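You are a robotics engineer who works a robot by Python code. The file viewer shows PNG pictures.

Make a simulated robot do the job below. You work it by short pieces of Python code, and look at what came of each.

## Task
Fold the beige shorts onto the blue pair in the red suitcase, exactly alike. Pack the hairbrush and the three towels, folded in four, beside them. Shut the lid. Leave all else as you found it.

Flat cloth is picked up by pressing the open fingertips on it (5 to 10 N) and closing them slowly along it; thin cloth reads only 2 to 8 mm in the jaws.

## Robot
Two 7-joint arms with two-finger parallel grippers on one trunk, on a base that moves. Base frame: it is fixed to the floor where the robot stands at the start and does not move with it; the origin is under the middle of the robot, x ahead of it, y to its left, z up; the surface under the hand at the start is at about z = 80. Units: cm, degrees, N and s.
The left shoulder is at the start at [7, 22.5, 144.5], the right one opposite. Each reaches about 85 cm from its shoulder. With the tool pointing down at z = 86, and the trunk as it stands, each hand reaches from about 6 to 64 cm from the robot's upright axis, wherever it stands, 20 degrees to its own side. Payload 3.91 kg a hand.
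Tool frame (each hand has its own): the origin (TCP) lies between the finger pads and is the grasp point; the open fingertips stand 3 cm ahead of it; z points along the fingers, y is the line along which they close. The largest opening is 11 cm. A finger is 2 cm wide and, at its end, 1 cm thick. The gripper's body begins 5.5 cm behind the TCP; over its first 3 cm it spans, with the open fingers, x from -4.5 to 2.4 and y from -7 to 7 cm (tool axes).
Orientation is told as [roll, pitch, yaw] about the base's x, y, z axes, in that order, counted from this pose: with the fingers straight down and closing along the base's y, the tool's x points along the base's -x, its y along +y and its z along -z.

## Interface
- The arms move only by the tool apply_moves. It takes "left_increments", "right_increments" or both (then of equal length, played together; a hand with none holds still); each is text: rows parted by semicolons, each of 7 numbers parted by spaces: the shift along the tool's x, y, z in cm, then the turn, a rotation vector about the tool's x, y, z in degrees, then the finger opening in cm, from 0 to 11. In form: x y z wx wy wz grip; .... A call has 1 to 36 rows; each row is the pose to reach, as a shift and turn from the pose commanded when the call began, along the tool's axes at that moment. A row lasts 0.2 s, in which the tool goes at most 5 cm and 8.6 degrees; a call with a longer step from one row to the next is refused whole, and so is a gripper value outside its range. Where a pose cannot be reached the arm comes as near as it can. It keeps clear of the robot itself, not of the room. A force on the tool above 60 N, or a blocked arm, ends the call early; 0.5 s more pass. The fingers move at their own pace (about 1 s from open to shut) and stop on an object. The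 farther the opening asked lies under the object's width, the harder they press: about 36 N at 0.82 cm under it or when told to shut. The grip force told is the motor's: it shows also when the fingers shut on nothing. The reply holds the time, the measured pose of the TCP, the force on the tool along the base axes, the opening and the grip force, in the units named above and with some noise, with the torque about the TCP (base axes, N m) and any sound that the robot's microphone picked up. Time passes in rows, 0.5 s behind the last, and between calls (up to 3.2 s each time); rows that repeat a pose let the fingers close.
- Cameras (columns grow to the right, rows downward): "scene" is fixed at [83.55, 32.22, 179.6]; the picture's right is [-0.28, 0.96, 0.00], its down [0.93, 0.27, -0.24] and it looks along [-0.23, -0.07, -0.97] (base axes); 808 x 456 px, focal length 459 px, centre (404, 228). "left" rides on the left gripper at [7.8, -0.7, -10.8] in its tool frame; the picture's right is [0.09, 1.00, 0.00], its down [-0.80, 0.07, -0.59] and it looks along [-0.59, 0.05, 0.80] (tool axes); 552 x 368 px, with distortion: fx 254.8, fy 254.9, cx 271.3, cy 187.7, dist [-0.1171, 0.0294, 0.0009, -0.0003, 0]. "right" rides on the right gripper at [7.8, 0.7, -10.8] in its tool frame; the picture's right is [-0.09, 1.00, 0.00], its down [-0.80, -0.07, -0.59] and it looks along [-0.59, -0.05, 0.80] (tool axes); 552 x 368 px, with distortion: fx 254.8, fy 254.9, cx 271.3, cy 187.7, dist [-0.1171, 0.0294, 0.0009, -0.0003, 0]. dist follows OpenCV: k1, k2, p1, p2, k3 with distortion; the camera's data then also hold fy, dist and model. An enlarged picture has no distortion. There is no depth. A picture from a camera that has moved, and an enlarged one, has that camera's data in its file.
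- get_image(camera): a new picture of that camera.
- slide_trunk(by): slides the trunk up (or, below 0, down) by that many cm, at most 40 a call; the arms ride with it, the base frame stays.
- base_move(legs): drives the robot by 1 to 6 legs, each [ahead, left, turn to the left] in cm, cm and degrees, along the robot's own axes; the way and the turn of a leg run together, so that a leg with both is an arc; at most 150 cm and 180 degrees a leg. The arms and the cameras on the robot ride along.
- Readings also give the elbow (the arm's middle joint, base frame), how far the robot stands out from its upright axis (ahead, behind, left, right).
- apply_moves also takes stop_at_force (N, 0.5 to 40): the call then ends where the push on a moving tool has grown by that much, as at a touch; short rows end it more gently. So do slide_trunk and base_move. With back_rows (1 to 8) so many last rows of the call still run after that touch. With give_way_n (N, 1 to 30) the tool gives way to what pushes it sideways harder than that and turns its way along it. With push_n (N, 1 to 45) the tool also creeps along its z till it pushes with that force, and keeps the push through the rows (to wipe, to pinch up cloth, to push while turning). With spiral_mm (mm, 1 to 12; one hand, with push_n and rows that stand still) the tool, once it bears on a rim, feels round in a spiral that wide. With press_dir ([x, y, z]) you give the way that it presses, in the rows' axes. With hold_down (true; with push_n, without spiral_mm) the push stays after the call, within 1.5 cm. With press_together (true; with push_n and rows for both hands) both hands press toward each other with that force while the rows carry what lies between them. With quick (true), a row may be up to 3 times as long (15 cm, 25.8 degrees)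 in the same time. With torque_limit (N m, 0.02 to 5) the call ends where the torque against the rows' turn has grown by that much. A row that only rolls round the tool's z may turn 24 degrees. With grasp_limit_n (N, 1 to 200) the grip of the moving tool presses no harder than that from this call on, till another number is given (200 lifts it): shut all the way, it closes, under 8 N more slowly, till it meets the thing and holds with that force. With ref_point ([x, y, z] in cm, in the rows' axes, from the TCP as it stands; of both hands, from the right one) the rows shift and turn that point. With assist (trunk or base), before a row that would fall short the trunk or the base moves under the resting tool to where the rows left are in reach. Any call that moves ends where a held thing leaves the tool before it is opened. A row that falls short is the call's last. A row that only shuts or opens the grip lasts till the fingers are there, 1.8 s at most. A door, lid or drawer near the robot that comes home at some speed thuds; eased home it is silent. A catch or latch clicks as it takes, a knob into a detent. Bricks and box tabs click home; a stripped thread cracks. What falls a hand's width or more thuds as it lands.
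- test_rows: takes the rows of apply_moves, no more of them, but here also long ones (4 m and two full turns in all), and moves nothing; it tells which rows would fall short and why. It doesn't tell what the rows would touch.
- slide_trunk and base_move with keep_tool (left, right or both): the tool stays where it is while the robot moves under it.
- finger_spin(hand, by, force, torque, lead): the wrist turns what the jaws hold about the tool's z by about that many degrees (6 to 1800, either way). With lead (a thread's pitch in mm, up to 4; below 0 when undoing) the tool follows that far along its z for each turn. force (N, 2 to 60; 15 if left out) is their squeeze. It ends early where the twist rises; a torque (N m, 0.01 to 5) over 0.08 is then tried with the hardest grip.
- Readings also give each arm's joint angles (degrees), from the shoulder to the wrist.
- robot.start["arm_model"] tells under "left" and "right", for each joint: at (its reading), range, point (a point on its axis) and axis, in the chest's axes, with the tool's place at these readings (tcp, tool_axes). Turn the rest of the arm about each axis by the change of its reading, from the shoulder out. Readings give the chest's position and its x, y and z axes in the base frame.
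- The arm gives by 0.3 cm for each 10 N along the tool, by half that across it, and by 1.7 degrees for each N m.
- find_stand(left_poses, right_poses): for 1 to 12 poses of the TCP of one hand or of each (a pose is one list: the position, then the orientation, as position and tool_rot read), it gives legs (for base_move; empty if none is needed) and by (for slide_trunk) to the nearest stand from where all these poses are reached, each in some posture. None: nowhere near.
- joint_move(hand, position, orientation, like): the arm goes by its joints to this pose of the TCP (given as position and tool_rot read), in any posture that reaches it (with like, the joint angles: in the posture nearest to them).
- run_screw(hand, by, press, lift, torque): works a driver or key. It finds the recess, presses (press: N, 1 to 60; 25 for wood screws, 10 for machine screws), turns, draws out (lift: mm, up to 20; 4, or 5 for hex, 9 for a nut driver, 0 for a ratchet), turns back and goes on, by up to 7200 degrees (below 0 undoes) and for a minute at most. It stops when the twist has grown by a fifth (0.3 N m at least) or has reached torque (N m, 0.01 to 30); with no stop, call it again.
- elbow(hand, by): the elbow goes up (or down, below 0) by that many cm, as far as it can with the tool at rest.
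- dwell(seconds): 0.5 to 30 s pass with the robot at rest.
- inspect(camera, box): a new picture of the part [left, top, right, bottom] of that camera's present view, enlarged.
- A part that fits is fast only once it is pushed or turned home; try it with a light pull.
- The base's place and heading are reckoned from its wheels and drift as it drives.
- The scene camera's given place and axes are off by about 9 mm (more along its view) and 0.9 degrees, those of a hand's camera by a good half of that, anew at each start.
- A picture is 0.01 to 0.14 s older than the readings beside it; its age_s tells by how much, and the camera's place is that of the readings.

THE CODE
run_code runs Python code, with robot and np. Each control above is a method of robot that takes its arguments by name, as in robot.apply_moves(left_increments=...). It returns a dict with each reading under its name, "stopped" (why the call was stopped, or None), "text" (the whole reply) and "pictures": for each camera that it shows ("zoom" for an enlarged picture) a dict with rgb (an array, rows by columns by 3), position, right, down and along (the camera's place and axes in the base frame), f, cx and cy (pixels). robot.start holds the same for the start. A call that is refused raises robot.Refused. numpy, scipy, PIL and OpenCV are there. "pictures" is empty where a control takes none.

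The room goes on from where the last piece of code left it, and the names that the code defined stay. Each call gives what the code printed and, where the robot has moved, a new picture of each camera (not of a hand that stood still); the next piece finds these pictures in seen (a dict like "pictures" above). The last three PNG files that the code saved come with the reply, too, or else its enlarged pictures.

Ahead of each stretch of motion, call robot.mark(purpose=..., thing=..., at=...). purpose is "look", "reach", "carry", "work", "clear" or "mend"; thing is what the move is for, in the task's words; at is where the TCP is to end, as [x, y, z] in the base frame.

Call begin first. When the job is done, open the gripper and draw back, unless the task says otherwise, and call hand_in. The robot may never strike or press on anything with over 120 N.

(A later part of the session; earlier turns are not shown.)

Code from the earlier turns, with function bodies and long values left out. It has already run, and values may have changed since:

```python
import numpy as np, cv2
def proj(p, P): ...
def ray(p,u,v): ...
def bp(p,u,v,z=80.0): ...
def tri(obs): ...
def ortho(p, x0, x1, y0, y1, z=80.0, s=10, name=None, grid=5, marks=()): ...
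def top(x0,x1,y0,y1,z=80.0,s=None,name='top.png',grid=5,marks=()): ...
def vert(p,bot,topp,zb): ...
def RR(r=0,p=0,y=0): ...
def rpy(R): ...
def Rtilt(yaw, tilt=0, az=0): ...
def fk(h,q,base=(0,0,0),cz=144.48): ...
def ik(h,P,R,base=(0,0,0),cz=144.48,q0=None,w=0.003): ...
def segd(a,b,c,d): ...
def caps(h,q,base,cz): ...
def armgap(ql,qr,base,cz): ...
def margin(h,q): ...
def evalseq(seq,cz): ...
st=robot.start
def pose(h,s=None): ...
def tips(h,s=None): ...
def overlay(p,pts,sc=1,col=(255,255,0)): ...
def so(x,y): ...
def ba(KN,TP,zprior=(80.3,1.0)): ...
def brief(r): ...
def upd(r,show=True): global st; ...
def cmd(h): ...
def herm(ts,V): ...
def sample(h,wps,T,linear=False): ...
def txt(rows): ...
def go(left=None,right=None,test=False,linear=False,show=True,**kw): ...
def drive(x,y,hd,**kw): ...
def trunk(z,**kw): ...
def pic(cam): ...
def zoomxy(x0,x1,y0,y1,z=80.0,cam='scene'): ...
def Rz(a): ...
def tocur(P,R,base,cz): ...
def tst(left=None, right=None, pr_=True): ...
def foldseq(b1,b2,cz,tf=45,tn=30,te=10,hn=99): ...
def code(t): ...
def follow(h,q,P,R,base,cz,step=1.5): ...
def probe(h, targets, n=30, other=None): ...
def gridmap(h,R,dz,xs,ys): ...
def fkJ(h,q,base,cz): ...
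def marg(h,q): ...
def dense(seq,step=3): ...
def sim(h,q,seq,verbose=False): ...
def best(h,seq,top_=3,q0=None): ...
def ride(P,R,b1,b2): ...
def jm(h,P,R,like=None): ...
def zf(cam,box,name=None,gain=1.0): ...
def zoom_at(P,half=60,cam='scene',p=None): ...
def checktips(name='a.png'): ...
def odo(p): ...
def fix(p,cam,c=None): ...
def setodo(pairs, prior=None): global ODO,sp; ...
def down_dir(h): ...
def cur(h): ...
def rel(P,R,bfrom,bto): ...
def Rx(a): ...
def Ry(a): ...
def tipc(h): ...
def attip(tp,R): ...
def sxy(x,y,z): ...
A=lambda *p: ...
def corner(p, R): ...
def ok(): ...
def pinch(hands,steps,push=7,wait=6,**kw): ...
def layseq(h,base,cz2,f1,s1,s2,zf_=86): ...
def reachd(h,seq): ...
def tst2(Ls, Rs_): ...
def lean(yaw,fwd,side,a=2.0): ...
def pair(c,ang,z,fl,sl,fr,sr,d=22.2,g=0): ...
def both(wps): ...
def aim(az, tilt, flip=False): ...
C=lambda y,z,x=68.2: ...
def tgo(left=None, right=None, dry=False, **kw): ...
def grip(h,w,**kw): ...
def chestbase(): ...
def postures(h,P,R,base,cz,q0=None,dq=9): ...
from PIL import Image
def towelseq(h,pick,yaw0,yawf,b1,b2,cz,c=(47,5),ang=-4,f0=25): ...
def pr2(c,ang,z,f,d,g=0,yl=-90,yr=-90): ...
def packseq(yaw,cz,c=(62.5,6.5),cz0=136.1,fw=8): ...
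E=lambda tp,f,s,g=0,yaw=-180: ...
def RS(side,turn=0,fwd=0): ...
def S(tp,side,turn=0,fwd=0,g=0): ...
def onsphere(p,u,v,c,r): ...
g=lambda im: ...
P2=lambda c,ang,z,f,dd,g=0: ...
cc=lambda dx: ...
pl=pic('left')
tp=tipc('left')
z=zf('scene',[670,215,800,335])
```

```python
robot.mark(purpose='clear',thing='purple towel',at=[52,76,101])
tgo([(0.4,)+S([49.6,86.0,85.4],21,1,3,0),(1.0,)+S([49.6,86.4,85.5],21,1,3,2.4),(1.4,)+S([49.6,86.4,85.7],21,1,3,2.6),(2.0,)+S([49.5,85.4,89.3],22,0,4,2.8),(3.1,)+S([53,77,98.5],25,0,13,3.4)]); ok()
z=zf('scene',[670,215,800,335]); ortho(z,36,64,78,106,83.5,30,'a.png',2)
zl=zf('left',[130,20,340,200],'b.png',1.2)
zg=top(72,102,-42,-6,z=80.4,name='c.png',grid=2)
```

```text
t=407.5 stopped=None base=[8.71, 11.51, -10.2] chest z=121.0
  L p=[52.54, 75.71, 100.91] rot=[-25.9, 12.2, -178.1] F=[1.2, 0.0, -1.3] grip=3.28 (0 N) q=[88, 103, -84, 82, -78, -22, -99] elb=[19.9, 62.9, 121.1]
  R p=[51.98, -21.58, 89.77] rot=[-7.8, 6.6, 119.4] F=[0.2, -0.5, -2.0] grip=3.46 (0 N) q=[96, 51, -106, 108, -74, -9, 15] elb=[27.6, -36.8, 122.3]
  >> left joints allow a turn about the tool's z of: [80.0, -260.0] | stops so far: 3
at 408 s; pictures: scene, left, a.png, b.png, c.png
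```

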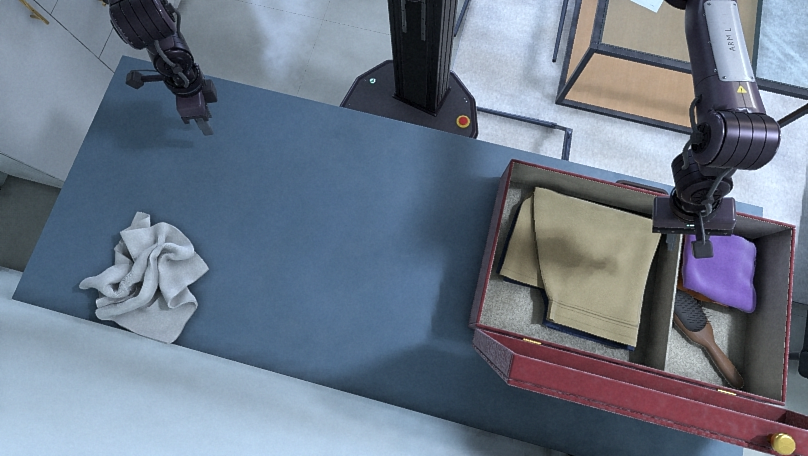

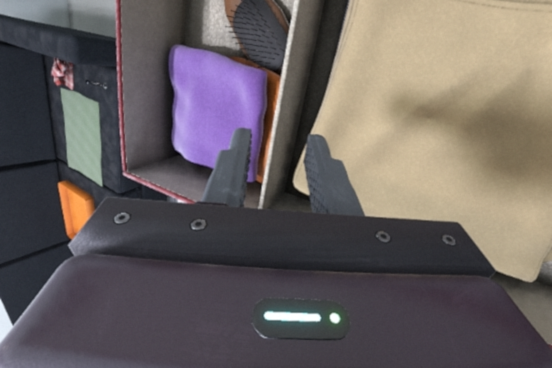

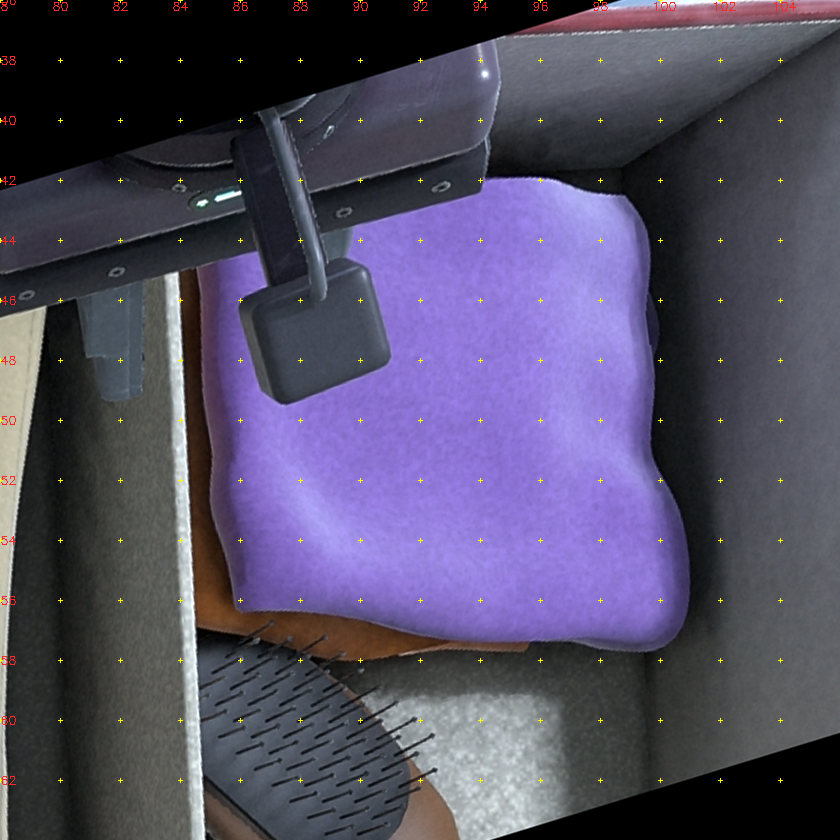

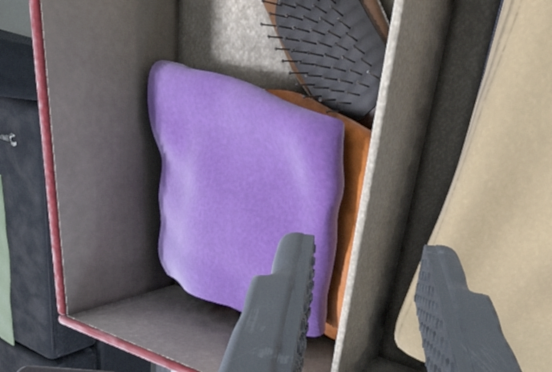

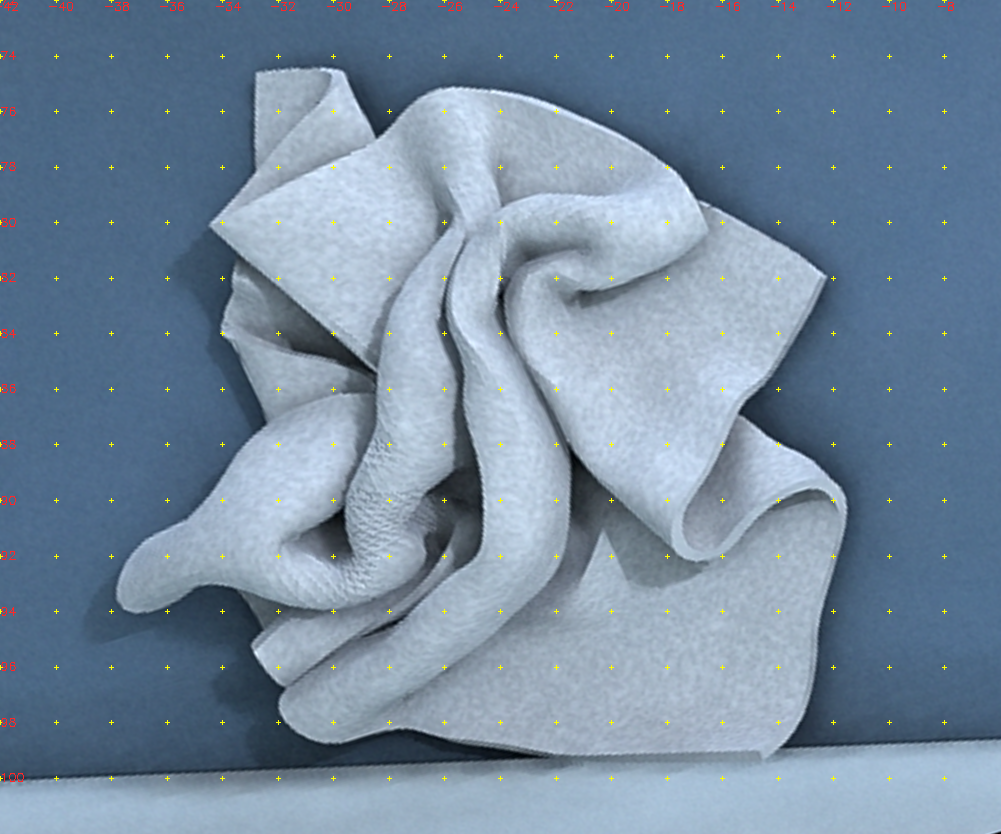

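```python
cb=chestbase(); cz0=st['chest position'][2]
qL=np.array(st['left_joint angles']); qR=np.array(st['right_joint angles'])
for b3,cz in (((17,-6,0),121),((17,-6,0),126),((17,-8,-3),124)):
    print(b3,cz)
    Rg=Rtilt(148,8,-32); Pg=corner([83.3,-14.9,80.3],Rg)
    hR=(Pg+[-1,2,10],Rg); hL=(np.array([68,12,96.]),Rtilt(-180,10,0))
    PL,RL=ride(*hL,b3,cb); PR,RR_=ride(*hR,b3,cb)
    P0,R0_=pose('right'); P0=P0+[0,0,cz-cz0]
    sr=[(P0,R0_,cb,cz),(PR,RR_,cb,cz),hR+(b3,cz),(Pg,Rg,b3,cz),(np.array([70,-8,88.]),Rtilt(160,5,0),b3,cz),(np.array([49,-8,88.]),Rtilt(178),b3,cz)]
    w,Qr=sim('right',qR,sr,True); print(w)
    P0,R0_=pose('left'); P0=P0+[0,0,cz-cz0]
    sl=[(P0,R0_,cb,cz),(np.array([62,48,100.]),lean(-180,22,10),cb,cz),(PL,RL,cb,cz),hL+(b3,cz),(np.array([75,-13,92.]),Rtilt(-185),b3,cz),(np.array([75,-13,83.3]),Rtilt(-185),b3,cz)]
    w,Q=sim('left',qL,sl,True); print(w, armgap(Q[-1],Qr[-1],b3,cz))
```

```text
(17, -6, 0) 121
     [ 52.  -21.6  89.8] [  95.   50. -106.  107.  -72.   -9.   16.] 12 j5 elb [ 27. -40. 122.]
     [ 71.3 -10.3  93.4] [  94.   -5. -115.   31.  -78.   16.  -19.] 6 j5 elb [ 41. -16. 123.]
     [ 82.8 -13.2  93.4] [  94.   -5. -115.   31.  -78.   16.  -19.] 6 j5 elb [ 54. -24. 123.]
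     [ 83.8 -15.2  83.4] [  81.  -14. -134.   13.  -65.   30.  -19.] 3 j4 elb [ 52. -20. 115.]
     [70. -8. 88.] [ 81.  12. -89.  73. -84. -13. -10.] 0 j5 elb [ 53. -33. 116.]
     [49. -8. 88.] [ 84.  18. -98. 117. -84. -10.  11.] 0 j5 elb [ 53. -36. 118.]
(0.0, 'j5', '23/34')
     [ 52.5  75.7 100.9] [  88.  102.  -82.   81.  -80.  -24. -100.] 4 j5 elb [ 20.  59. 122.]
     [ 62.  48. 100.] [ 83.  86. -76. 106. -84. -19. -58.] 0 j5 elb [ 28.  58. 121.]
     [61.2 17.1 96. ] [ 97.  43. -97. 102. -81.  -4. -31.] 3 j5 elb [ 45.  44. 124.]
     [68. 12. 96.] [ 97.  43. -97. 102. -81.  -4. -31.] 3 j5 elb [ 47.  35. 124.]
     [ 75. -13.  92.] [  91.  -23. -110.   22.  -83.   19.  -49.] 0 j2 elb [ 51.   3. 121.]
     [ 75.  -13.   83.3] [  89.  -23. -141.   33.  -56.   40.  -25.] -11 reach elb [ 51.   4. 119.]
(-10.9, 'reach', '40/41') 3.7001472464146925
(17, -6, 0) 126
     [ 52.  -21.6  94.8] [  95.   50. -106.  107.  -72.   -9.   16.] 12 j5 elb [ 27. -40. 127.]
     [ 71.3 -10.3  93.4] [  89.   -7. -117.   27.  -73.   16.  -20.] 11 j5 elb [ 41. -15. 125.]
     [ 82.8 -13.2  93.4] [  89.   -7. -117.   27.  -73.   16.  -20.] 11 j5 elb [ 53. -23. 125.]
     [ 83.8 -15.2  83.4] [  77.  -15. -147.   15.  -48.   42.   -0.] -14 reach elb [ 52. -20. 118.]
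(-14.4, 'reach', '19/34')
     [ 52.5  75.7 105.9] [  88.  102.  -82.   81.  -80.  -24. -100.] 4 j5 elb [ 20.  59. 127.]
     [ 62.  48. 100.] [ 86.  87. -89. 106. -74. -21. -59.] 10 j5 elb [ 28.  58. 126.]
     [61.2 17.1 96. ] [ 84.  43. -90.  99. -81. -13. -35.] 3 j5 elb [ 45.  44. 124.]
     [68. 12. 96.] [ 84.  43. -90.  99. -81. -13. -35.] 3 j5 elb [ 47.  35. 124.]
     [ 75. -13.  92.] [  89.  -23. -126.   27.  -71.   31.  -40.] 0 j2 elb [ 51.   3. 124.]
(-12.0, 'reach', '39/41') -7.373725575750553
(17, -8, -3) 124
     [ 52.  -21.6  92.8] [  95.   50. -106.  107.  -72.   -9.   16.] 12 j5 elb [ 27. -40. 125.]
     [72.5 -5.  93.4] [  89.  -22. -142.   14.  -68.   41.  -13.] 1 j2 elb [ 40.  -8. 122.]
     [ 82.8 -13.2  93.4] [  89.  -22. -142.   14.  -68.   41.  -13.] 1 j2 elb [ 51. -20. 122.]
(-13.6, 'reach', '18/35')
     [ 52.5  75.7 103.9] [  88.  102.  -82.   81.  -80.  -24. -100.] 4 j5 elb [ 20.  59. 125.]
     [ 62.  48. 100.] [ 88.  87. -87. 107. -78. -20. -58.] 6 j5 elb [ 28.  58. 124.]
     [61.  21.9 96. ] [ 85.  51. -88. 104. -84. -11. -35.] 0 j5 elb [ 43.  47. 123.]
     [68. 12. 96.] [ 85.  51. -88. 104. -84. -11. -35.] 0 j5 elb [ 47.  35. 123.]
     [ 75. -13.  92.] [ 86.  -8. -97.  38. -83.   3. -46.] 1 j5 elb [ 54.   7. 122.]
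     [ 75.  -13.   83.3] [  77.  -15. -104.   22.  -74.    5.  -53.] 5 torso elb [ 52.   3. 117.]
(0.0, 'j5', '27/39') -5.292878720798617
at 408 s; pictures: none, as the robot has not moved
```

```python
b3=(17,1,14); b1=(17,-10,-30); cz=133
Rg=Rtilt(148); Pg=np.array([83.4,-15,83.3])
hR=(np.array([81,-12.5,93.]),Rtilt(148,6,0)); 
PR,RR_=ride(*hR,b3,cb)
hL=(np.array([79,-12,94.]),Rtilt(-178,6,-25)); PL,RL=ride(*hL,b1,cb); print(PL,rpy(RL),ride(PL,RL,cb,b3)[0],PR,rpy(RR_))
P0,R0_=pose('right'); P0=P0+[0,0,cz-cz0]
Gd=(np.array([55,-24,87.]),Rtilt(186))
sr=[(P0,R0_,cb,cz),(PR,RR_,cb,cz),hR+(b3,cz),(Pg,Rg,b3,cz),(np.array([72,-11,87.]),Rtilt(160),b3,cz),Gd+(b3,cz),Gd+(b1,cz)]
w,Qr=sim('right',qR,sr,True); print(w)
P0,R0_=pose('left'); P0=P0+[0,0,cz-cz0]
sl=[(P0,R0_,cb,cz),(np.array([62,48,104.]),lean(-175,18,10),cb,cz),(PL,RL,cb,cz),hL+(b1,cz),(np.array([82,-19,83.3]),Rtilt(-175),b1,cz)]
w,Q=sim('left',qL,sl,True); print(w, armgap(Q[-1],Qr[-1],b1,cz))
```

```text
[66.87208352 27.51998952 94.        ] [   2.7318719     5.34401847 -158.07248163] [62.98838436 42.63013937 94.        ] [ 60.70172648 -30.14869573  93.        ] [ -3.18789553   5.08566918 123.65838911]
     [ 52.  -21.6 101.8] [  95.   50. -106.  107.  -72.   -9.   16.] 12 j5 elb [ 27. -40. 134.]
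     [ 60.7 -30.1  93. ] [  86.   37. -112.   67.  -62.    2.  -11.] 22 j5 elb [ 32. -36. 131.]
     [ 81.  -12.5  93. ] [  86.   37. -112.   67.  -62.    2.  -11.] 22 j5 elb [ 57. -29. 131.]
     [ 83.4 -15.   83.3] [  72.   17. -120.   26.  -57.   22.  -24.] 16 j4 elb [ 58. -20. 123.]
     [ 72. -11.  87.] [  78.   40. -110.   78.  -61.   -4.  -17.] 23 j5 elb [ 56. -31. 127.]
     [ 55. -24.  87.] [  79.   76. -121.  116.  -52.  -19.  -48.] 26 j3 elb [ 44. -45. 130.]
     [ 55. -24.  87.] [  76.   -3. -112.   75.  -66.   -8.  -46.] 16 torso elb [ 38. -44. 125.]
(12.4, 'j5', '0/49')
     [ 52.5  75.7 112.9] [  88.  102.  -82.   81.  -80.  -24. -100.] 4 j5 elb [ 20.  59. 134.]
     [ 62.  48. 104.] [ 84.  83. -91. 102. -73. -20. -55.] 11 j5 elb [ 29.  57. 132.]
     [66.9 27.5 94. ] [ 76.  47. -92.  79. -71. -10. -28.] 13 j5 elb [ 43.  46. 128.]
     [ 79. -12.  94.] [ 76.  47. -92.  79. -71. -10. -28.] 13 j5 elb [ 63.  13. 128.]
     [ 82.  -19.   83.3] [  68.   11. -100.   20.  -65.    6.  -43.] 10 j4 elb [ 60.  -4. 122.]
(3.3, 'j5', '2/39') 9.80755578677891
at 408 s; pictures: none, as the robot has not moved
```

```python
robot.mark(purpose='reach',thing='grey towel',at=[81,-12.5,93])
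trunk(133); ok()
cb=chestbase(); PR,RR_=ride(*hR,(18.3,-0.5,14),cb)
tgo([(1.6,[62,48,105.],lean(-175,18,10),3.5),(3.2,[63,18,101.],Rtilt(-160,8,0),3.5)],[(3.2,PR,RR_,3.3)]); ok()
drive(*b3); ok()
print(st['chest position'])
```

```text
t=409.5 stopped=None base=[8.71, 11.51, -10.2] chest z=133.0
  L p=[52.6, 75.72, 112.83] rot=[-25.7, 12.5, -178.0] F=[1.5, -1.8, -2.0] grip=3.28 (0 N) q=[87, 103, -84, 82, -77, -22, -100] elb=[19.9, 62.9, 133.1]
  R p=[52.04, -21.65, 101.72] rot=[-7.8, 6.6, 119.5] F=[1.6, 0.3, -1.2] grip=3.46 (0 N) q=[96, 51, -106, 108, -74, -10, 16] elb=[27.8, -36.7, 134.2]
  >> stops so far: 3
t=414.0 stopped=None base=[8.71, 11.51, -10.2] chest z=133.0
  L p=[62.92, 17.94, 101.44] rot=[3.0, 7.3, -159.8] F=[1.8, -0.2, -1.6] grip=3.28 (0 N) q=[94, 41, -106, 96, -72, -5, -5] elb=[46.3, 46.5, 133.6]
  R p=[60.18, -28.64, 93.1] rot=[-3.2, 5.2, 123.8] F=[0.9, -0.4, -1.6] grip=3.46 (0 N) q=[87, 39, -111, 73, -65, -2, -9] elb=[32.7, -32.7, 130.7]
  >> left joints allow a turn about the tool's z of: [190.0, -170.0] | right joints allow a turn about the tool's z of: [200.0, -170.0] | stops so far: 3
drive took 6.1 s for 13.5 cm
t=420.1 stopped=stopped in leg 1: the robot was blocked (the scanner: something stands in the base's way); the commanded pose is now the measured one base=[16.25, 1.81, 12.2] chest z=132.6
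  L p=[64.42, 28.3, 101.26] rot=[3.0, 7.2, -137.3] F=[1.6, -2.4, -0.5] grip=3.28 (0 N) q=[94, 35, -105, 94, -74, -5, -1] elb=[40.1, 46.1, 134.0]
  R p=[79.6, -15.86, 92.95] rot=[-3.1, 5.0, 146.2] F=[2.5, -0.4, -1.6] grip=3.46 (0 N) q=[87, 41, -111, 71, -63, 1, -13] elb=[55.2, -31.7, 130.5]
  >> stops so far: 4 | stopped in leg 1: the robot was blocked (the scanner: something stands in the base's way); the commanded pose is now the measured one
Traceback (most recent call last):
  File "code162", line 5, in <module>
    drive(*b3); ok()
                ~~^^
  File "code54", line 3, in ok
    if st['stopped'] is not None or 'out of reach' in st['text'] or 'cut short' in st['text']: raise RuntimeError('stopped: %s'%st['stopped'])
                                                                                               ^^^^^^^^^^^^^^^^^^^^^^^^^^^^^^^^^^^^^^^^^^^^^^^
RuntimeError: stopped: stopped in leg 1: the robot was blocked (the scanner: something stands in the base's way); the commanded pose is now the measured one
at 420 s; pictures: scene, right, left
```

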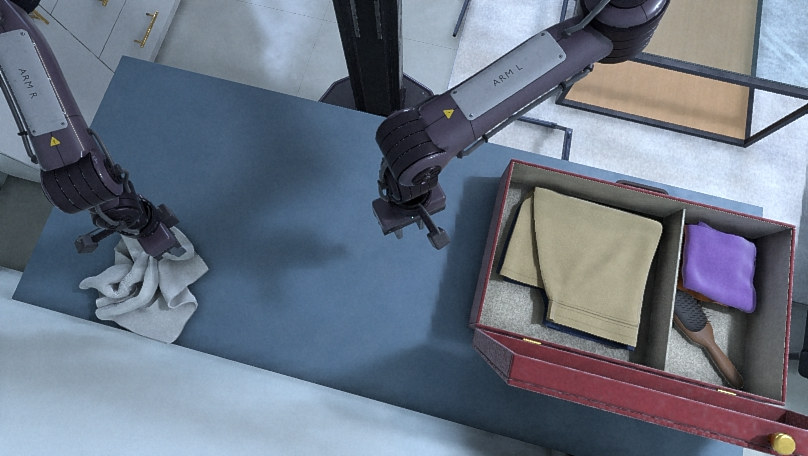

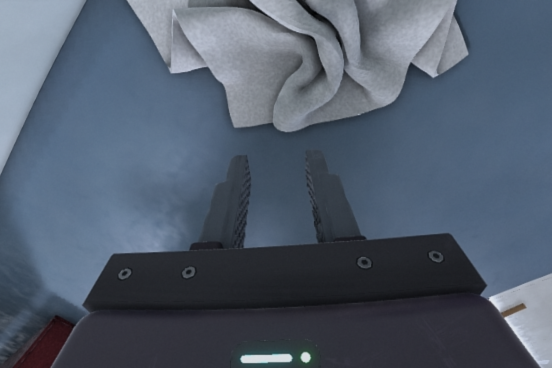

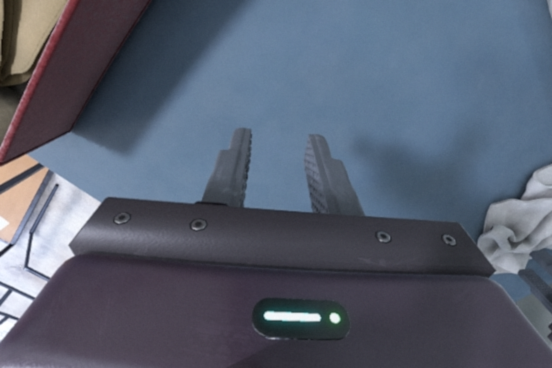

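```python
print(st['chest position'])
pr=pic('right'); zr=zf('right',[150,0,400,167],'b.png',1.0)
ortho(zr,74,92,-24,-8,80.35,45,'a.png',1)
print(tri([(zg,*proj(zg,np.array([80.3,-16.6,80.4]))),(pr,284,131)]), pr['position'])
```

```text
[17.13, 1.78, 132.62]
(array([ 79.97495452, -15.85560178,  82.22403792]), [np.float64(0.40248695248561994), np.float64(0.40248695248560484)]) [ 85.26556894 -20.78881452 104.26089598]
at 420 s; pictures: b.png, a.png
```

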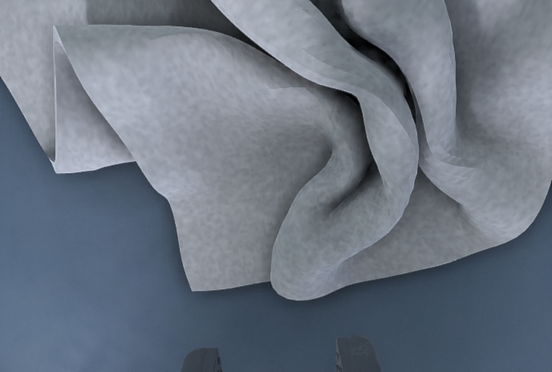

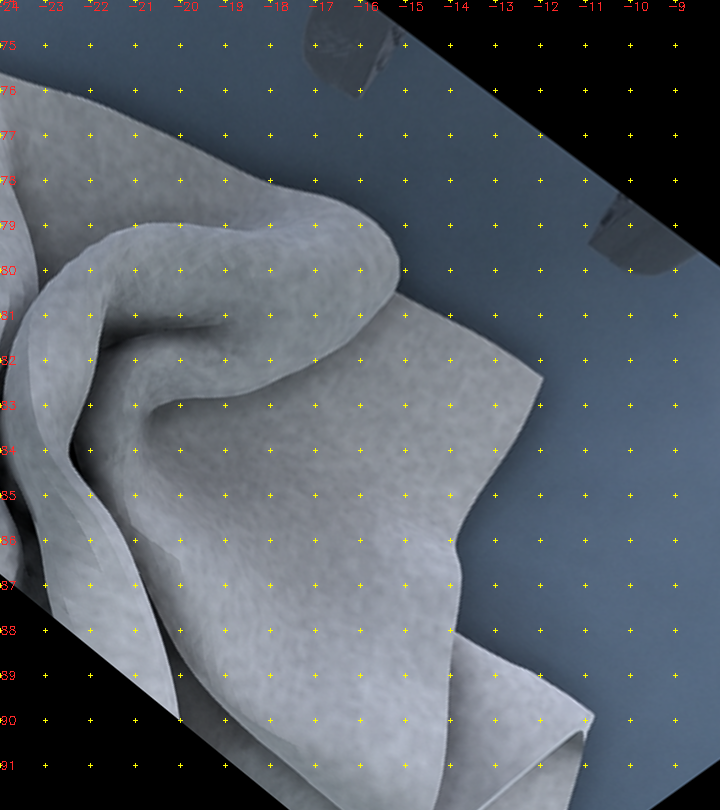

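```python
robot.mark(purpose='reach',thing='grey towel',at=[83.9,-14.2,83.3])
Rg=Rtilt(150)
tgo(None,[(0.9,[84.0,-14.2,87.0],Rg,3.1),(1.7,[83.85,-14.2,83.6],Rg,3.1)]); ok()
pinch(['right'],[2.3,1.5,0.7,0],wait=5,grasp_limit_n=25)
```

```text
t=422.2 stopped=None base=[16.25, 1.81, 12.2] chest z=132.7
  L p=[64.41, 28.35, 101.25] rot=[3.0, 7.2, -137.3] F=[1.7, -2.2, 0.0] grip=3.28 (0 N) q=[94, 35, -105, 94, -74, -5, -1] elb=[40.1, 46.1, 134.0]
  R p=[84.17, -14.12, 83.6] rot=[-0.1, -0.1, 149.9] F=[1.8, 1.1, -2.1] grip=3.13 (0 N) q=[71, 10, -131, 16, -54, 33, -23] elb=[56.1, -16.2, 121.9]
  >> right joints allow a turn about the tool's z of: [190.0, -160.0] | stops so far: 4
t=426.2 stopped=None base=[16.25, 1.81, 12.2] chest z=132.6
  L p=[64.37, 28.36, 101.27] rot=[3.0, 7.2, -137.3] F=[1.4, -1.7, -0.9] grip=3.28 (0 N) q=[94, 35, -105, 94, -74, -5, -1] elb=[40.1, 46.0, 134.0]
  R p=[84.29, -14.14, 83.33] rot=[0.4, 0.1, 150.2] F=[3.1, -2.5, 6.4] grip=0.43 (21 N) q=[70, 8, -138, 13, -51, 39, -19] elb=[55.7, -15.4, 121.2]
  >> right joints allow a turn about the tool's z of: [190.0, -160.0] | stops so far: 4
at 426 s; pictures: scene, right
```

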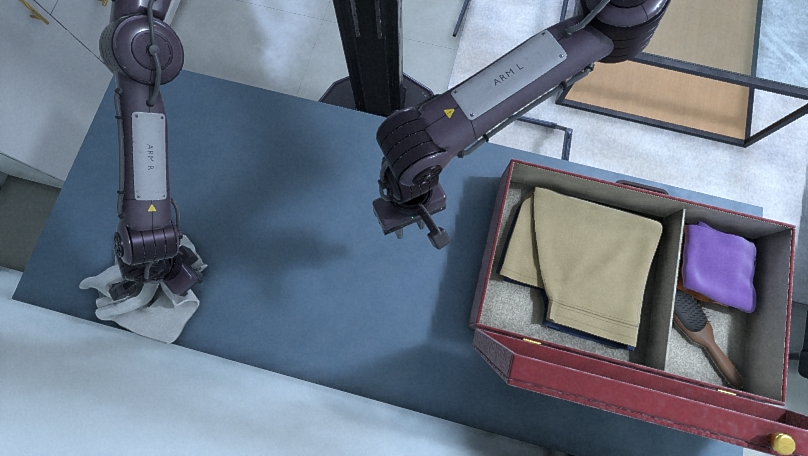

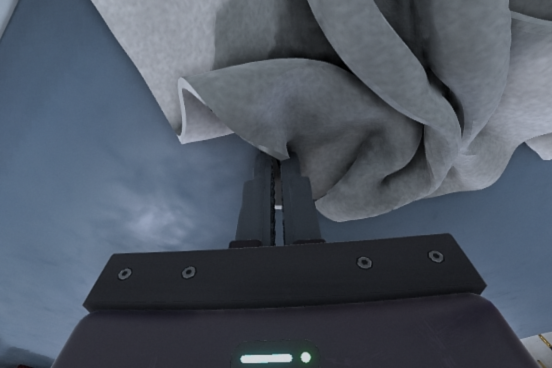

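```python
robot.mark(purpose='carry',thing='grey towel',at=[52,-18,86])
tgo(None,[(0.5,[83,-13,85.5],Rtilt(152),0),(1.2,[76,-10,86],Rtilt(160),0),(2.2,[64,-11.5,86.5],Rtilt(175),0),(3.4,[52,-18,86],Rtilt(187),0)]); ok()
zg=top(44,100,-46,4,z=80.4,name='a.png',grid=2)
```

```text
t=430.7 stopped=None base=[16.25, 1.81, 12.2] chest z=132.6
  L p=[64.42, 28.27, 101.27] rot=[3.0, 7.2, -137.3] F=[1.1, -1.0, -0.2] grip=3.28 (0 N) q=[94, 35, -105, 94, -74, -5, -1] elb=[40.2, 46.0, 133.9]
  R p=[51.61, -18.13, 85.64] rot=[-0.4, 0.2, -173.3] F=[2.4, 0.4, -2.3] grip=0.29 (19 N) q=[78, 66, -124, 119, -51, -24, -38] elb=[47.0, -41.9, 128.6]
  >> right joints allow a turn about the tool's z of: [210.0, -140.0] | stops so far: 4
at 431 s; pictures: scene, right, a.png
```

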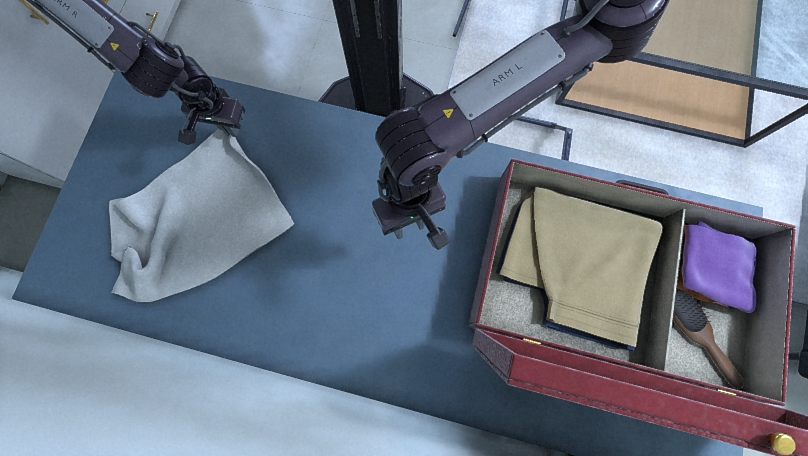

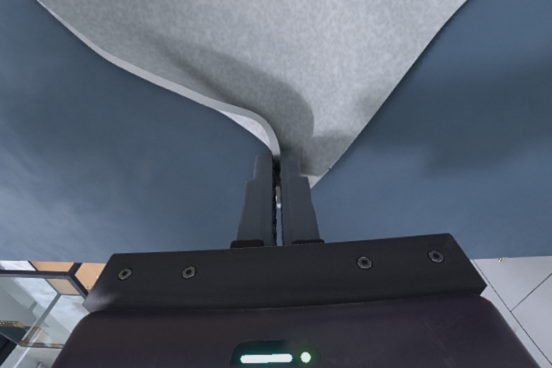

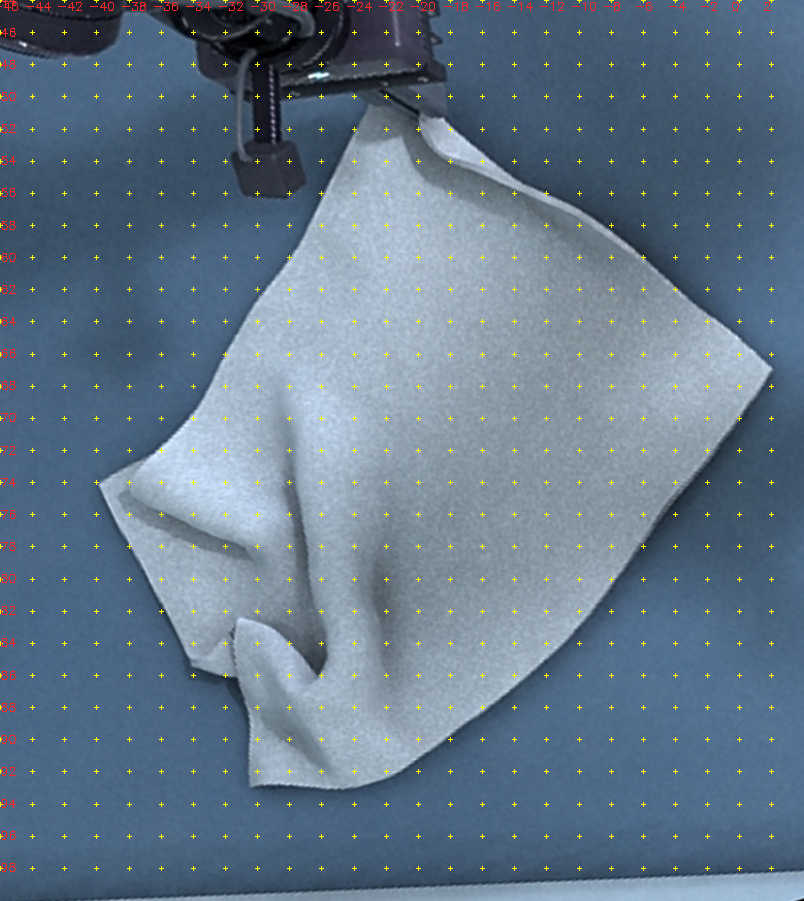

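```python
robot.mark(purpose='reach',thing='grey towel',at=[66.8,-0.5,83.3])
RL=Rtilt(-129)
tgo([(2.0,[66,0.5,90],RL,3.5)]); ok()
pl=pic('left'); zl=zf('left',[160,40,400,200],'b.png')
ortho(zl,58,74,-9,7,80.35,45,'a.png',1)
```

```text
t=434.0 stopped=None base=[16.25, 1.81, 12.2] chest z=132.6
  L p=[65.91, 0.34, 90.22] rot=[0.0, 0.0, -129.1] F=[-0.2, 0.7, 0.0] grip=3.28 (0 N) q=[77, -16, -107, 47, -72, 0, 14] elb=[47.5, 20.9, 125.7]
  R p=[51.61, -18.18, 85.62] rot=[-0.4, 0.2, -173.4] F=[2.2, 0.5, -2.5] grip=0.29 (19 N) q=[78, 65, -124, 119, -51, -25, -38] elb=[47.0, -41.8, 128.6]
  >> left joints allow a turn about the tool's z of: [100.0, -180.0] | stops so far: 4
at 434 s; pictures: scene, left, b.png, a.png
```

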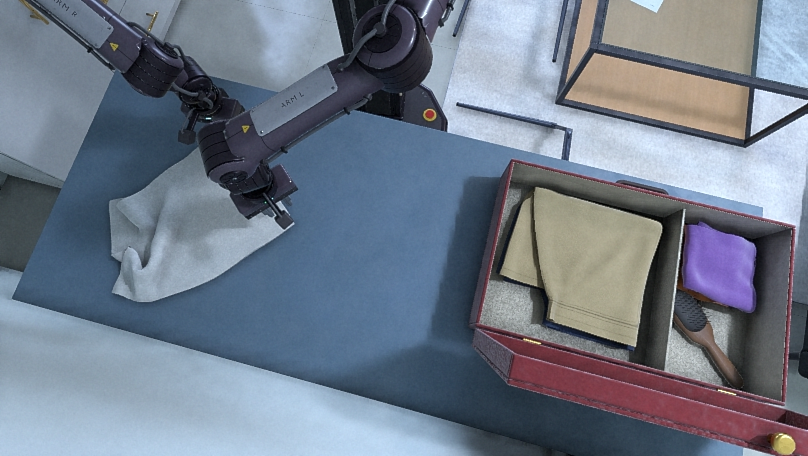

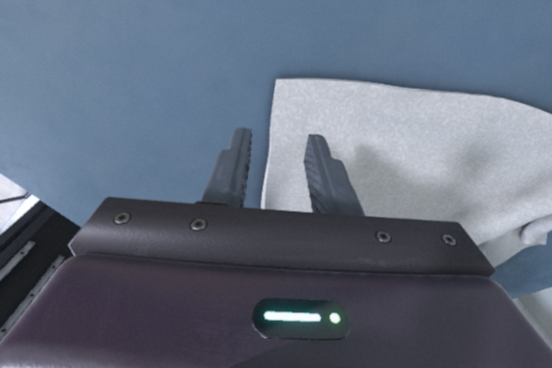

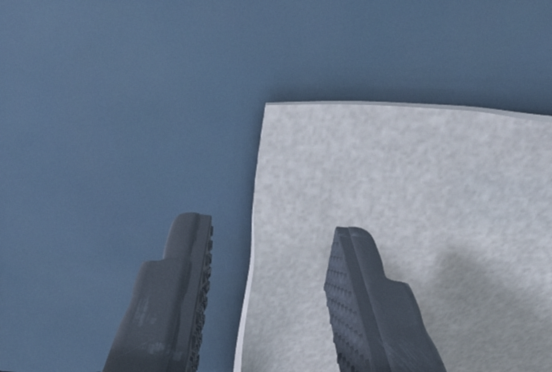

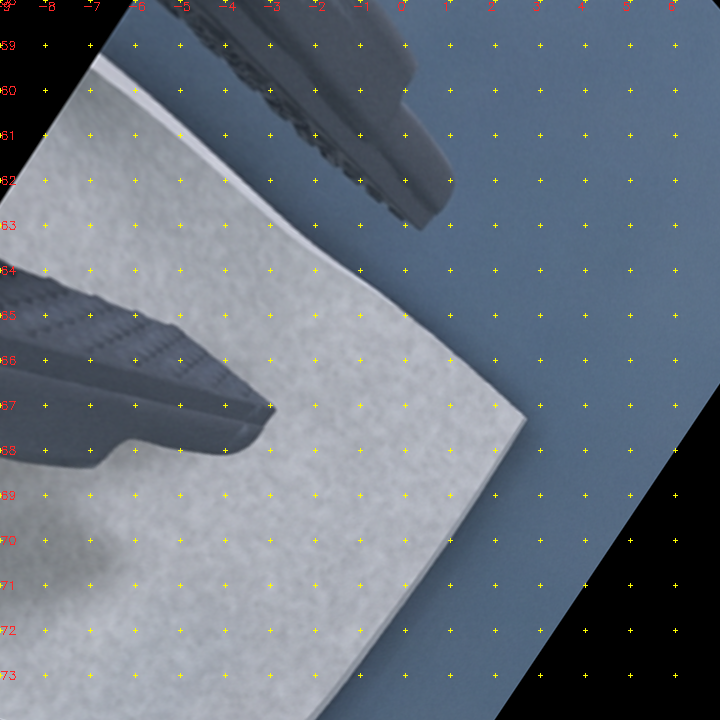

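```python
tgo([(1.2,[66.9,0.1,83.6],Rtilt(-129.2),3.28)]); ok()
pinch(['left'],[2.4,1.6,0.8,0],wait=5,grasp_limit_n=25)
```

```text
Traceback (most recent call last):
  File "code167", line 1, in <module>
    tgo([(1.2,[66.9,0.1,83.6],Rtilt(-129.2),3.28)]); ok()
    ~~~^^^^^^^^^^^^^^^^^^^^^^^^^^^^^^^^^^^^^^^^^^^^
  File "code86", line 18, in tgo
    if 'every row' not in t: raise RuntimeError(t)
                             ^^^^^^^^^^^^^^^^^^^^^
RuntimeError: left hand would fall short: row 3, 4, 5, 6 (row 3: the arm would meet the robot's body; short by 0.7 cm and 0.0 degrees; the last pose is in reach with the trunk moved by -10.0 cm; with assist the robot looks for a place from which the rows are in reach)
at 434 s; pictures: scene
```

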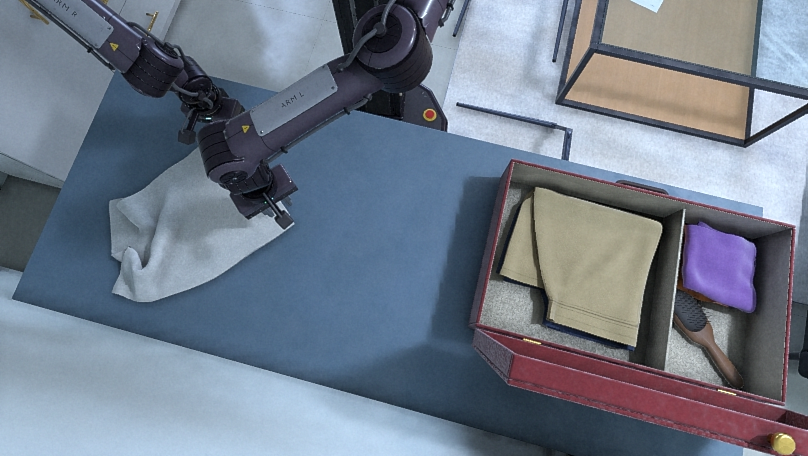

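```python
robot.mark(purpose='reach',thing='grey towel',at=[66.9,0.1,83.3])
trunk(126.6,keep_tool='right'); ok()
tgo([(0.8,[66.9,0.1,83.6],Rtilt(-129.2),3.28)]); ok()
pinch(['left'],[2.4,1.6,0.8,0],wait=5,grasp_limit_n=25)
```

```text
t=435.6 stopped=None base=[16.25, 1.81, 12.2] chest z=126.8
  L p=[65.93, 0.34, 84.29] rot=[0.0, 0.0, -129.1] F=[1.5, -0.3, -0.7] grip=3.28 (0 N) q=[77, -17, -107, 46, -72, 0, 14] elb=[47.4, 20.8, 119.9]
  R p=[51.6, -18.2, 85.68] rot=[-0.4, 0.2, -173.4] F=[3.0, 1.1, -1.8] grip=0.29 (19 N) q=[85, 71, -120, 128, -62, -22, -33] elb=[45.2, -43.5, 124.9]
  >> stops so far: 4
t=436.7 stopped=None base=[16.25, 1.81, 12.2] chest z=126.8
  L p=[66.9, 0.11, 83.53] rot=[0.0, 0.0, -129.1] F=[2.1, 0.4, -0.4] grip=3.28 (0 N) q=[76, -20, -109, 39, -71, 2, 10] elb=[47.0, 19.1, 119.4]
  R p=[51.59, -18.2, 85.64] rot=[-0.4, 0.2, -173.3] F=[3.0, 1.1, -1.7] grip=0.29 (19 N) q=[85, 71, -120, 128, -62, -22, -33] elb=[45.2, -43.5, 124.8]
  >> left joints allow a turn about the tool's z of: [20.0, -170.0] | stops so far: 4
t=440.0 stopped=None base=[16.25, 1.81, 12.2] chest z=126.7
  L p=[66.95, 0.04, 83.36] rot=[0.4, 0.0, -129.2] F=[2.9, -1.2, 7.2] grip=0.36 (36 N) q=[74, -20, -106, 39, -72, -2, 8] elb=[46.9, 19.3, 118.8]
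  R p=[51.58, -18.21, 85.63] rot=[-0.4, 0.2, -173.4] F=[2.4, 0.6, -1.9] grip=0.29 (20 N) q=[86, 71, -120, 128, -62, -22, -33] elb=[45.2, -43.5, 124.8]
  >> left joints allow a turn about the tool's z of: [80.0, -190.0] | stops so far: 4
at 440 s; pictures: scene, left
```

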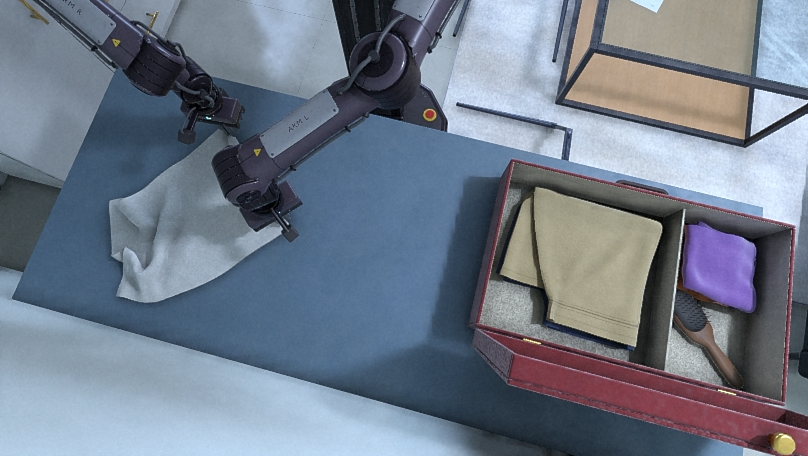

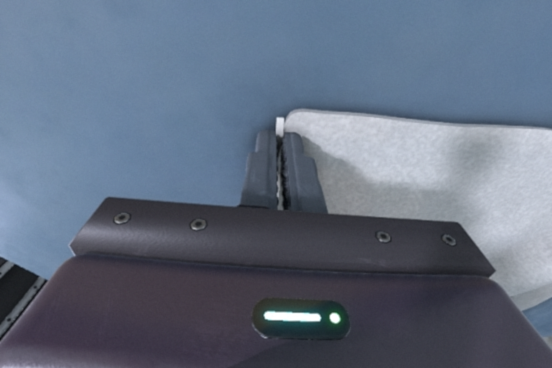

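```python
robot.mark(purpose='carry',thing='grey towel',at=[53,27,126])
trunk(144); ok()
L,Rr=both([(3.8,pr2((58.5,15.5),20,123.5,22,23.8))])
tgo(L,Rr); ok()
```

```text
t=443.1 stopped=None base=[16.25, 1.81, 12.2] chest z=144.0
  L p=[66.91, -0.0, 100.24] rot=[-0.2, 0.2, -129.3] F=[1.0, 0.4, -0.2] grip=0.40 (22 N) q=[74, -20, -105, 37, -72, -3, 7] elb=[46.7, 18.9, 135.7]
  R p=[51.67, -18.26, 102.92] rot=[-0.4, 0.2, -173.3] F=[0.1, -0.6, -0.4] grip=0.29 (19 N) q=[86, 71, -120, 128, -62, -22, -33] elb=[45.2, -43.5, 142.1]
  >> stops so far: 4
t=448.9 stopped=None base=[16.25, 1.81, 12.2] chest z=143.9
  L p=[53.24, 26.5, 126.3] rot=[21.8, -0.3, -69.8] F=[0.9, -0.7, -2.4] grip=0.29 (21 N) q=[132, 44, -117, 136, -73, 1, 96] elb=[31.6, 47.9, 158.7]
  R p=[61.37, 4.08, 126.32] rot=[21.9, 0.0, -69.7] F=[1.4, 0.9, -2.5] grip=0.29 (19 N) q=[123, 30, -109, 124, -70, 1, -95] elb=[53.3, -27.1, 158.2]
  >> left joints allow a turn about the tool's z of: [270.0, -70.0] | right joints allow a turn about the tool's z of: [270.0, -80.0] | stops so far: 4
at 449 s; pictures: scene, right, left
```

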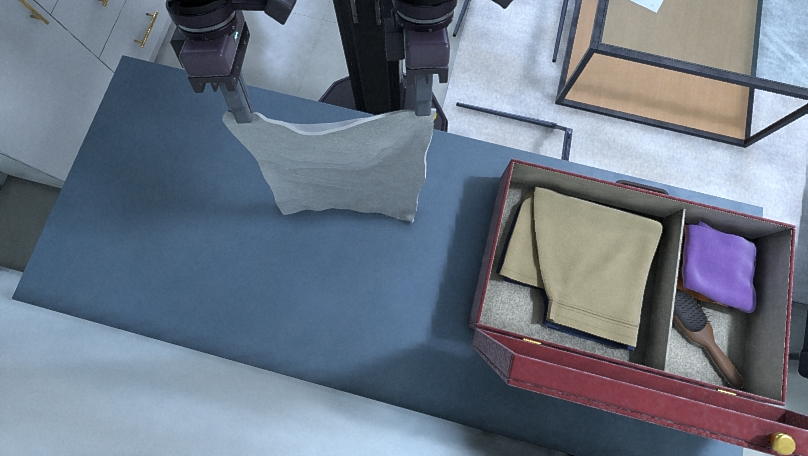

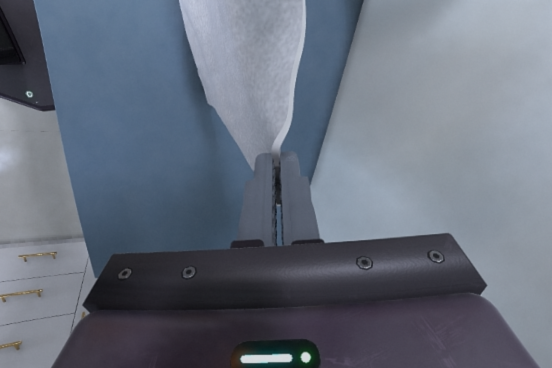

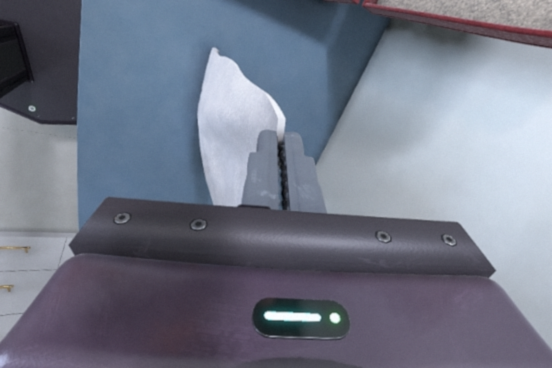

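```python
ps=pic('scene'); pl=pic('left'); pr=pic('right')
print(tri([(ps,412.5,221.5),(pl,214,47)]), tri([(ps,283,214.5),(pr,208,103)]))
z=zf('scene',[200,85,460,235],'a.png',1.0)
```

```text
(array([58.3552667 , 27.50198898, 79.12743405]), [np.float64(0.3516408828015794), np.float64(0.3516408828015735)]) (array([66.02044196, -1.09765039, 81.88837753]), [np.float64(0.49637132209371043), np.float64(0.4963713220937069)])
at 450 s; pictures: a.png
```

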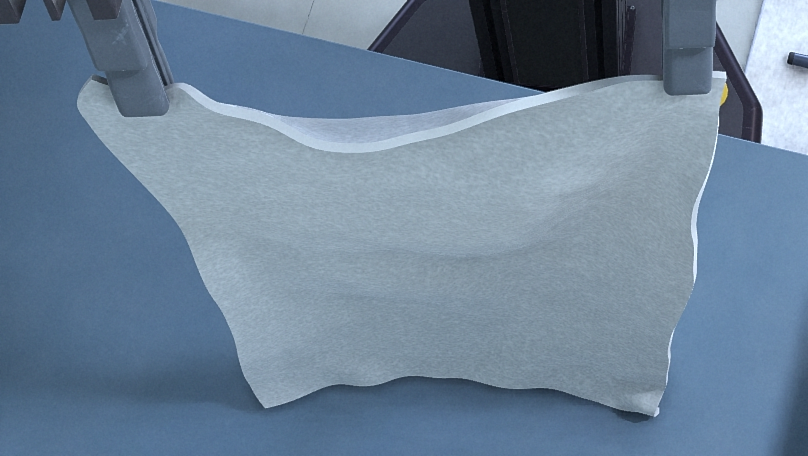

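```python
robot.mark(purpose='carry',thing='grey towel',at=[51,19,128.5])
L,Rr=both([(0.8,pr2((59,15.3),20,125.8,24,25.2))])
tgo(L,Rr); ok()
drive(8.9,11.5,-10); ok()
print(tipc('left'),tipc('right'),st['chest position'])
z=zf('scene',[180,40,440,200],'a.png',1.0)
```

```text
t=450.8 stopped=None base=[16.25, 1.81, 12.2] chest z=144.0
  L p=[53.45, 26.87, 128.5] rot=[23.9, -0.5, -69.7] F=[2.2, -3.2, -2.8] grip=0.29 (21 N) q=[138, 44, -120, 136, -72, 4, 96] elb=[29.9, 47.6, 160.5]
  R p=[62.04, 3.24, 128.63] rot=[23.8, 0.1, -69.7] F=[0.3, 2.4, -2.1] grip=0.29 (18 N) q=[126, 33, -108, 125, -72, 2, -97] elb=[52.4, -28.7, 158.8]
  >> left joints allow a turn about the tool's z of: [270.0, -70.0] | right joints allow a turn about the tool's z of: [270.0, -80.0] | stops so far: 4
drive took 2.4 s for 12.2 cm
t=453.2 stopped=None base=[9.1, 11.65, -9.2] chest z=144.3
  L p=[52.24, 21.75, 128.64] rot=[24.1, -0.3, -91.2] F=[-1.0, -3.7, -2.8] grip=0.29 (22 N) q=[140, 53, -124, 138, -72, 1, 88] elb=[36.1, 53.5, 158.0]
  R p=[51.41, -3.31, 128.73] rot=[24.0, 0.0, -90.9] F=[0.8, 1.0, -3.3] grip=0.29 (18 N) q=[125, 24, -107, 121, -72, 2, -92] elb=[33.7, -25.8, 159.7]
  >> stops so far: 4
[ 53.46442243  21.71001016 125.90153501] [ 52.63005939  -3.32916622 125.98936363] [8.54, 7.84, 144.34]
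at 454 s; pictures: scene, right, left, a.png
```

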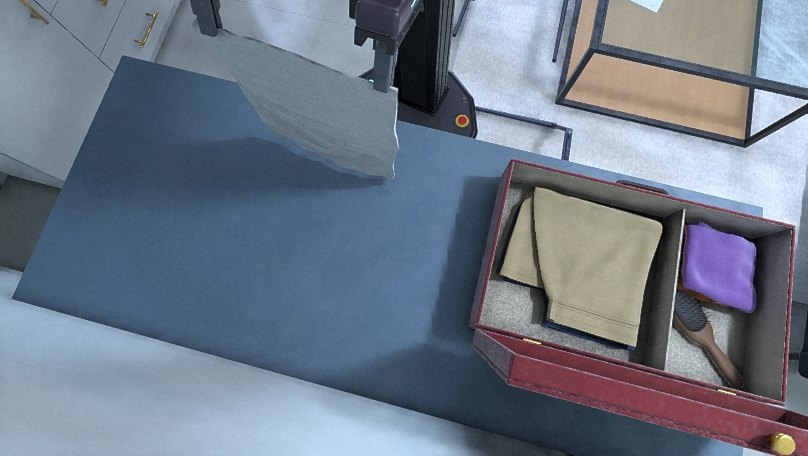

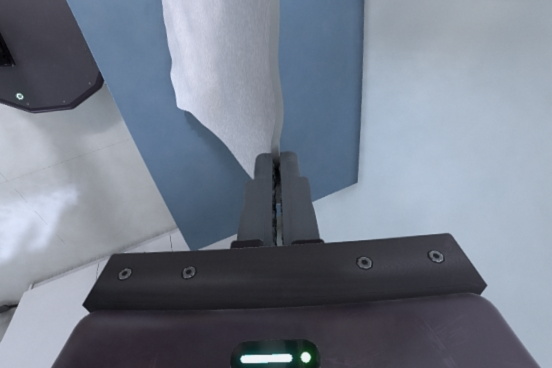

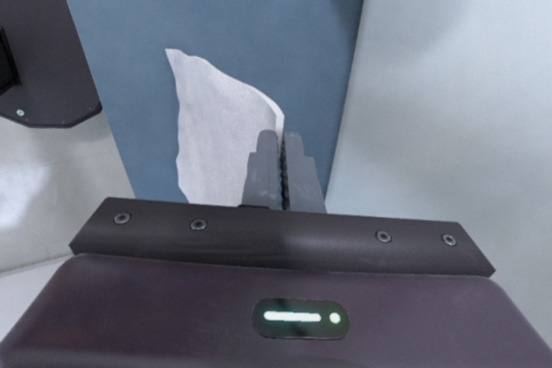

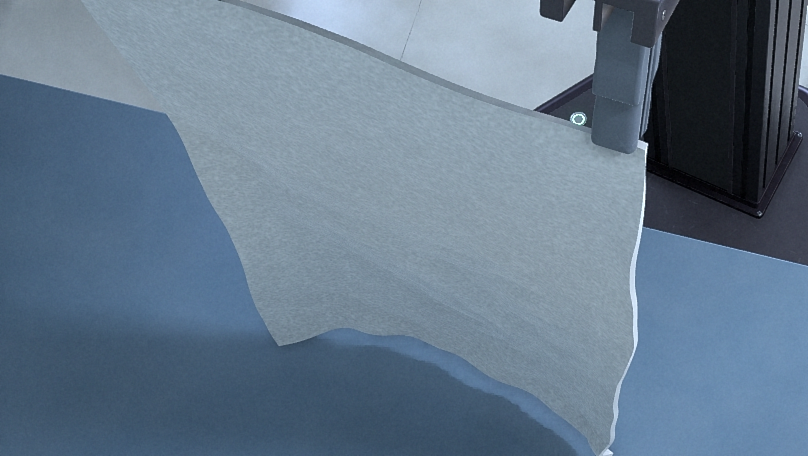

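```python
ps=pic('scene'); pl=pic('left'); pr=pic('right')
z=zf('scene',[230,100,430,212],'a.png',1.0)
zl=zoom_at(tips('left').mean(0),30); zr=zf('scene',[170,5,250,55])
Image.fromarray(np.vstack([overlay(zl,tips('left')),overlay(zr,tips('right'))])).save('b.png')
Image.fromarray(np.hstack([pl['rgb'],pr['rgb']])).save('c.png')
```

```text
at 458 s; pictures: a.png, b.png, c.png
```

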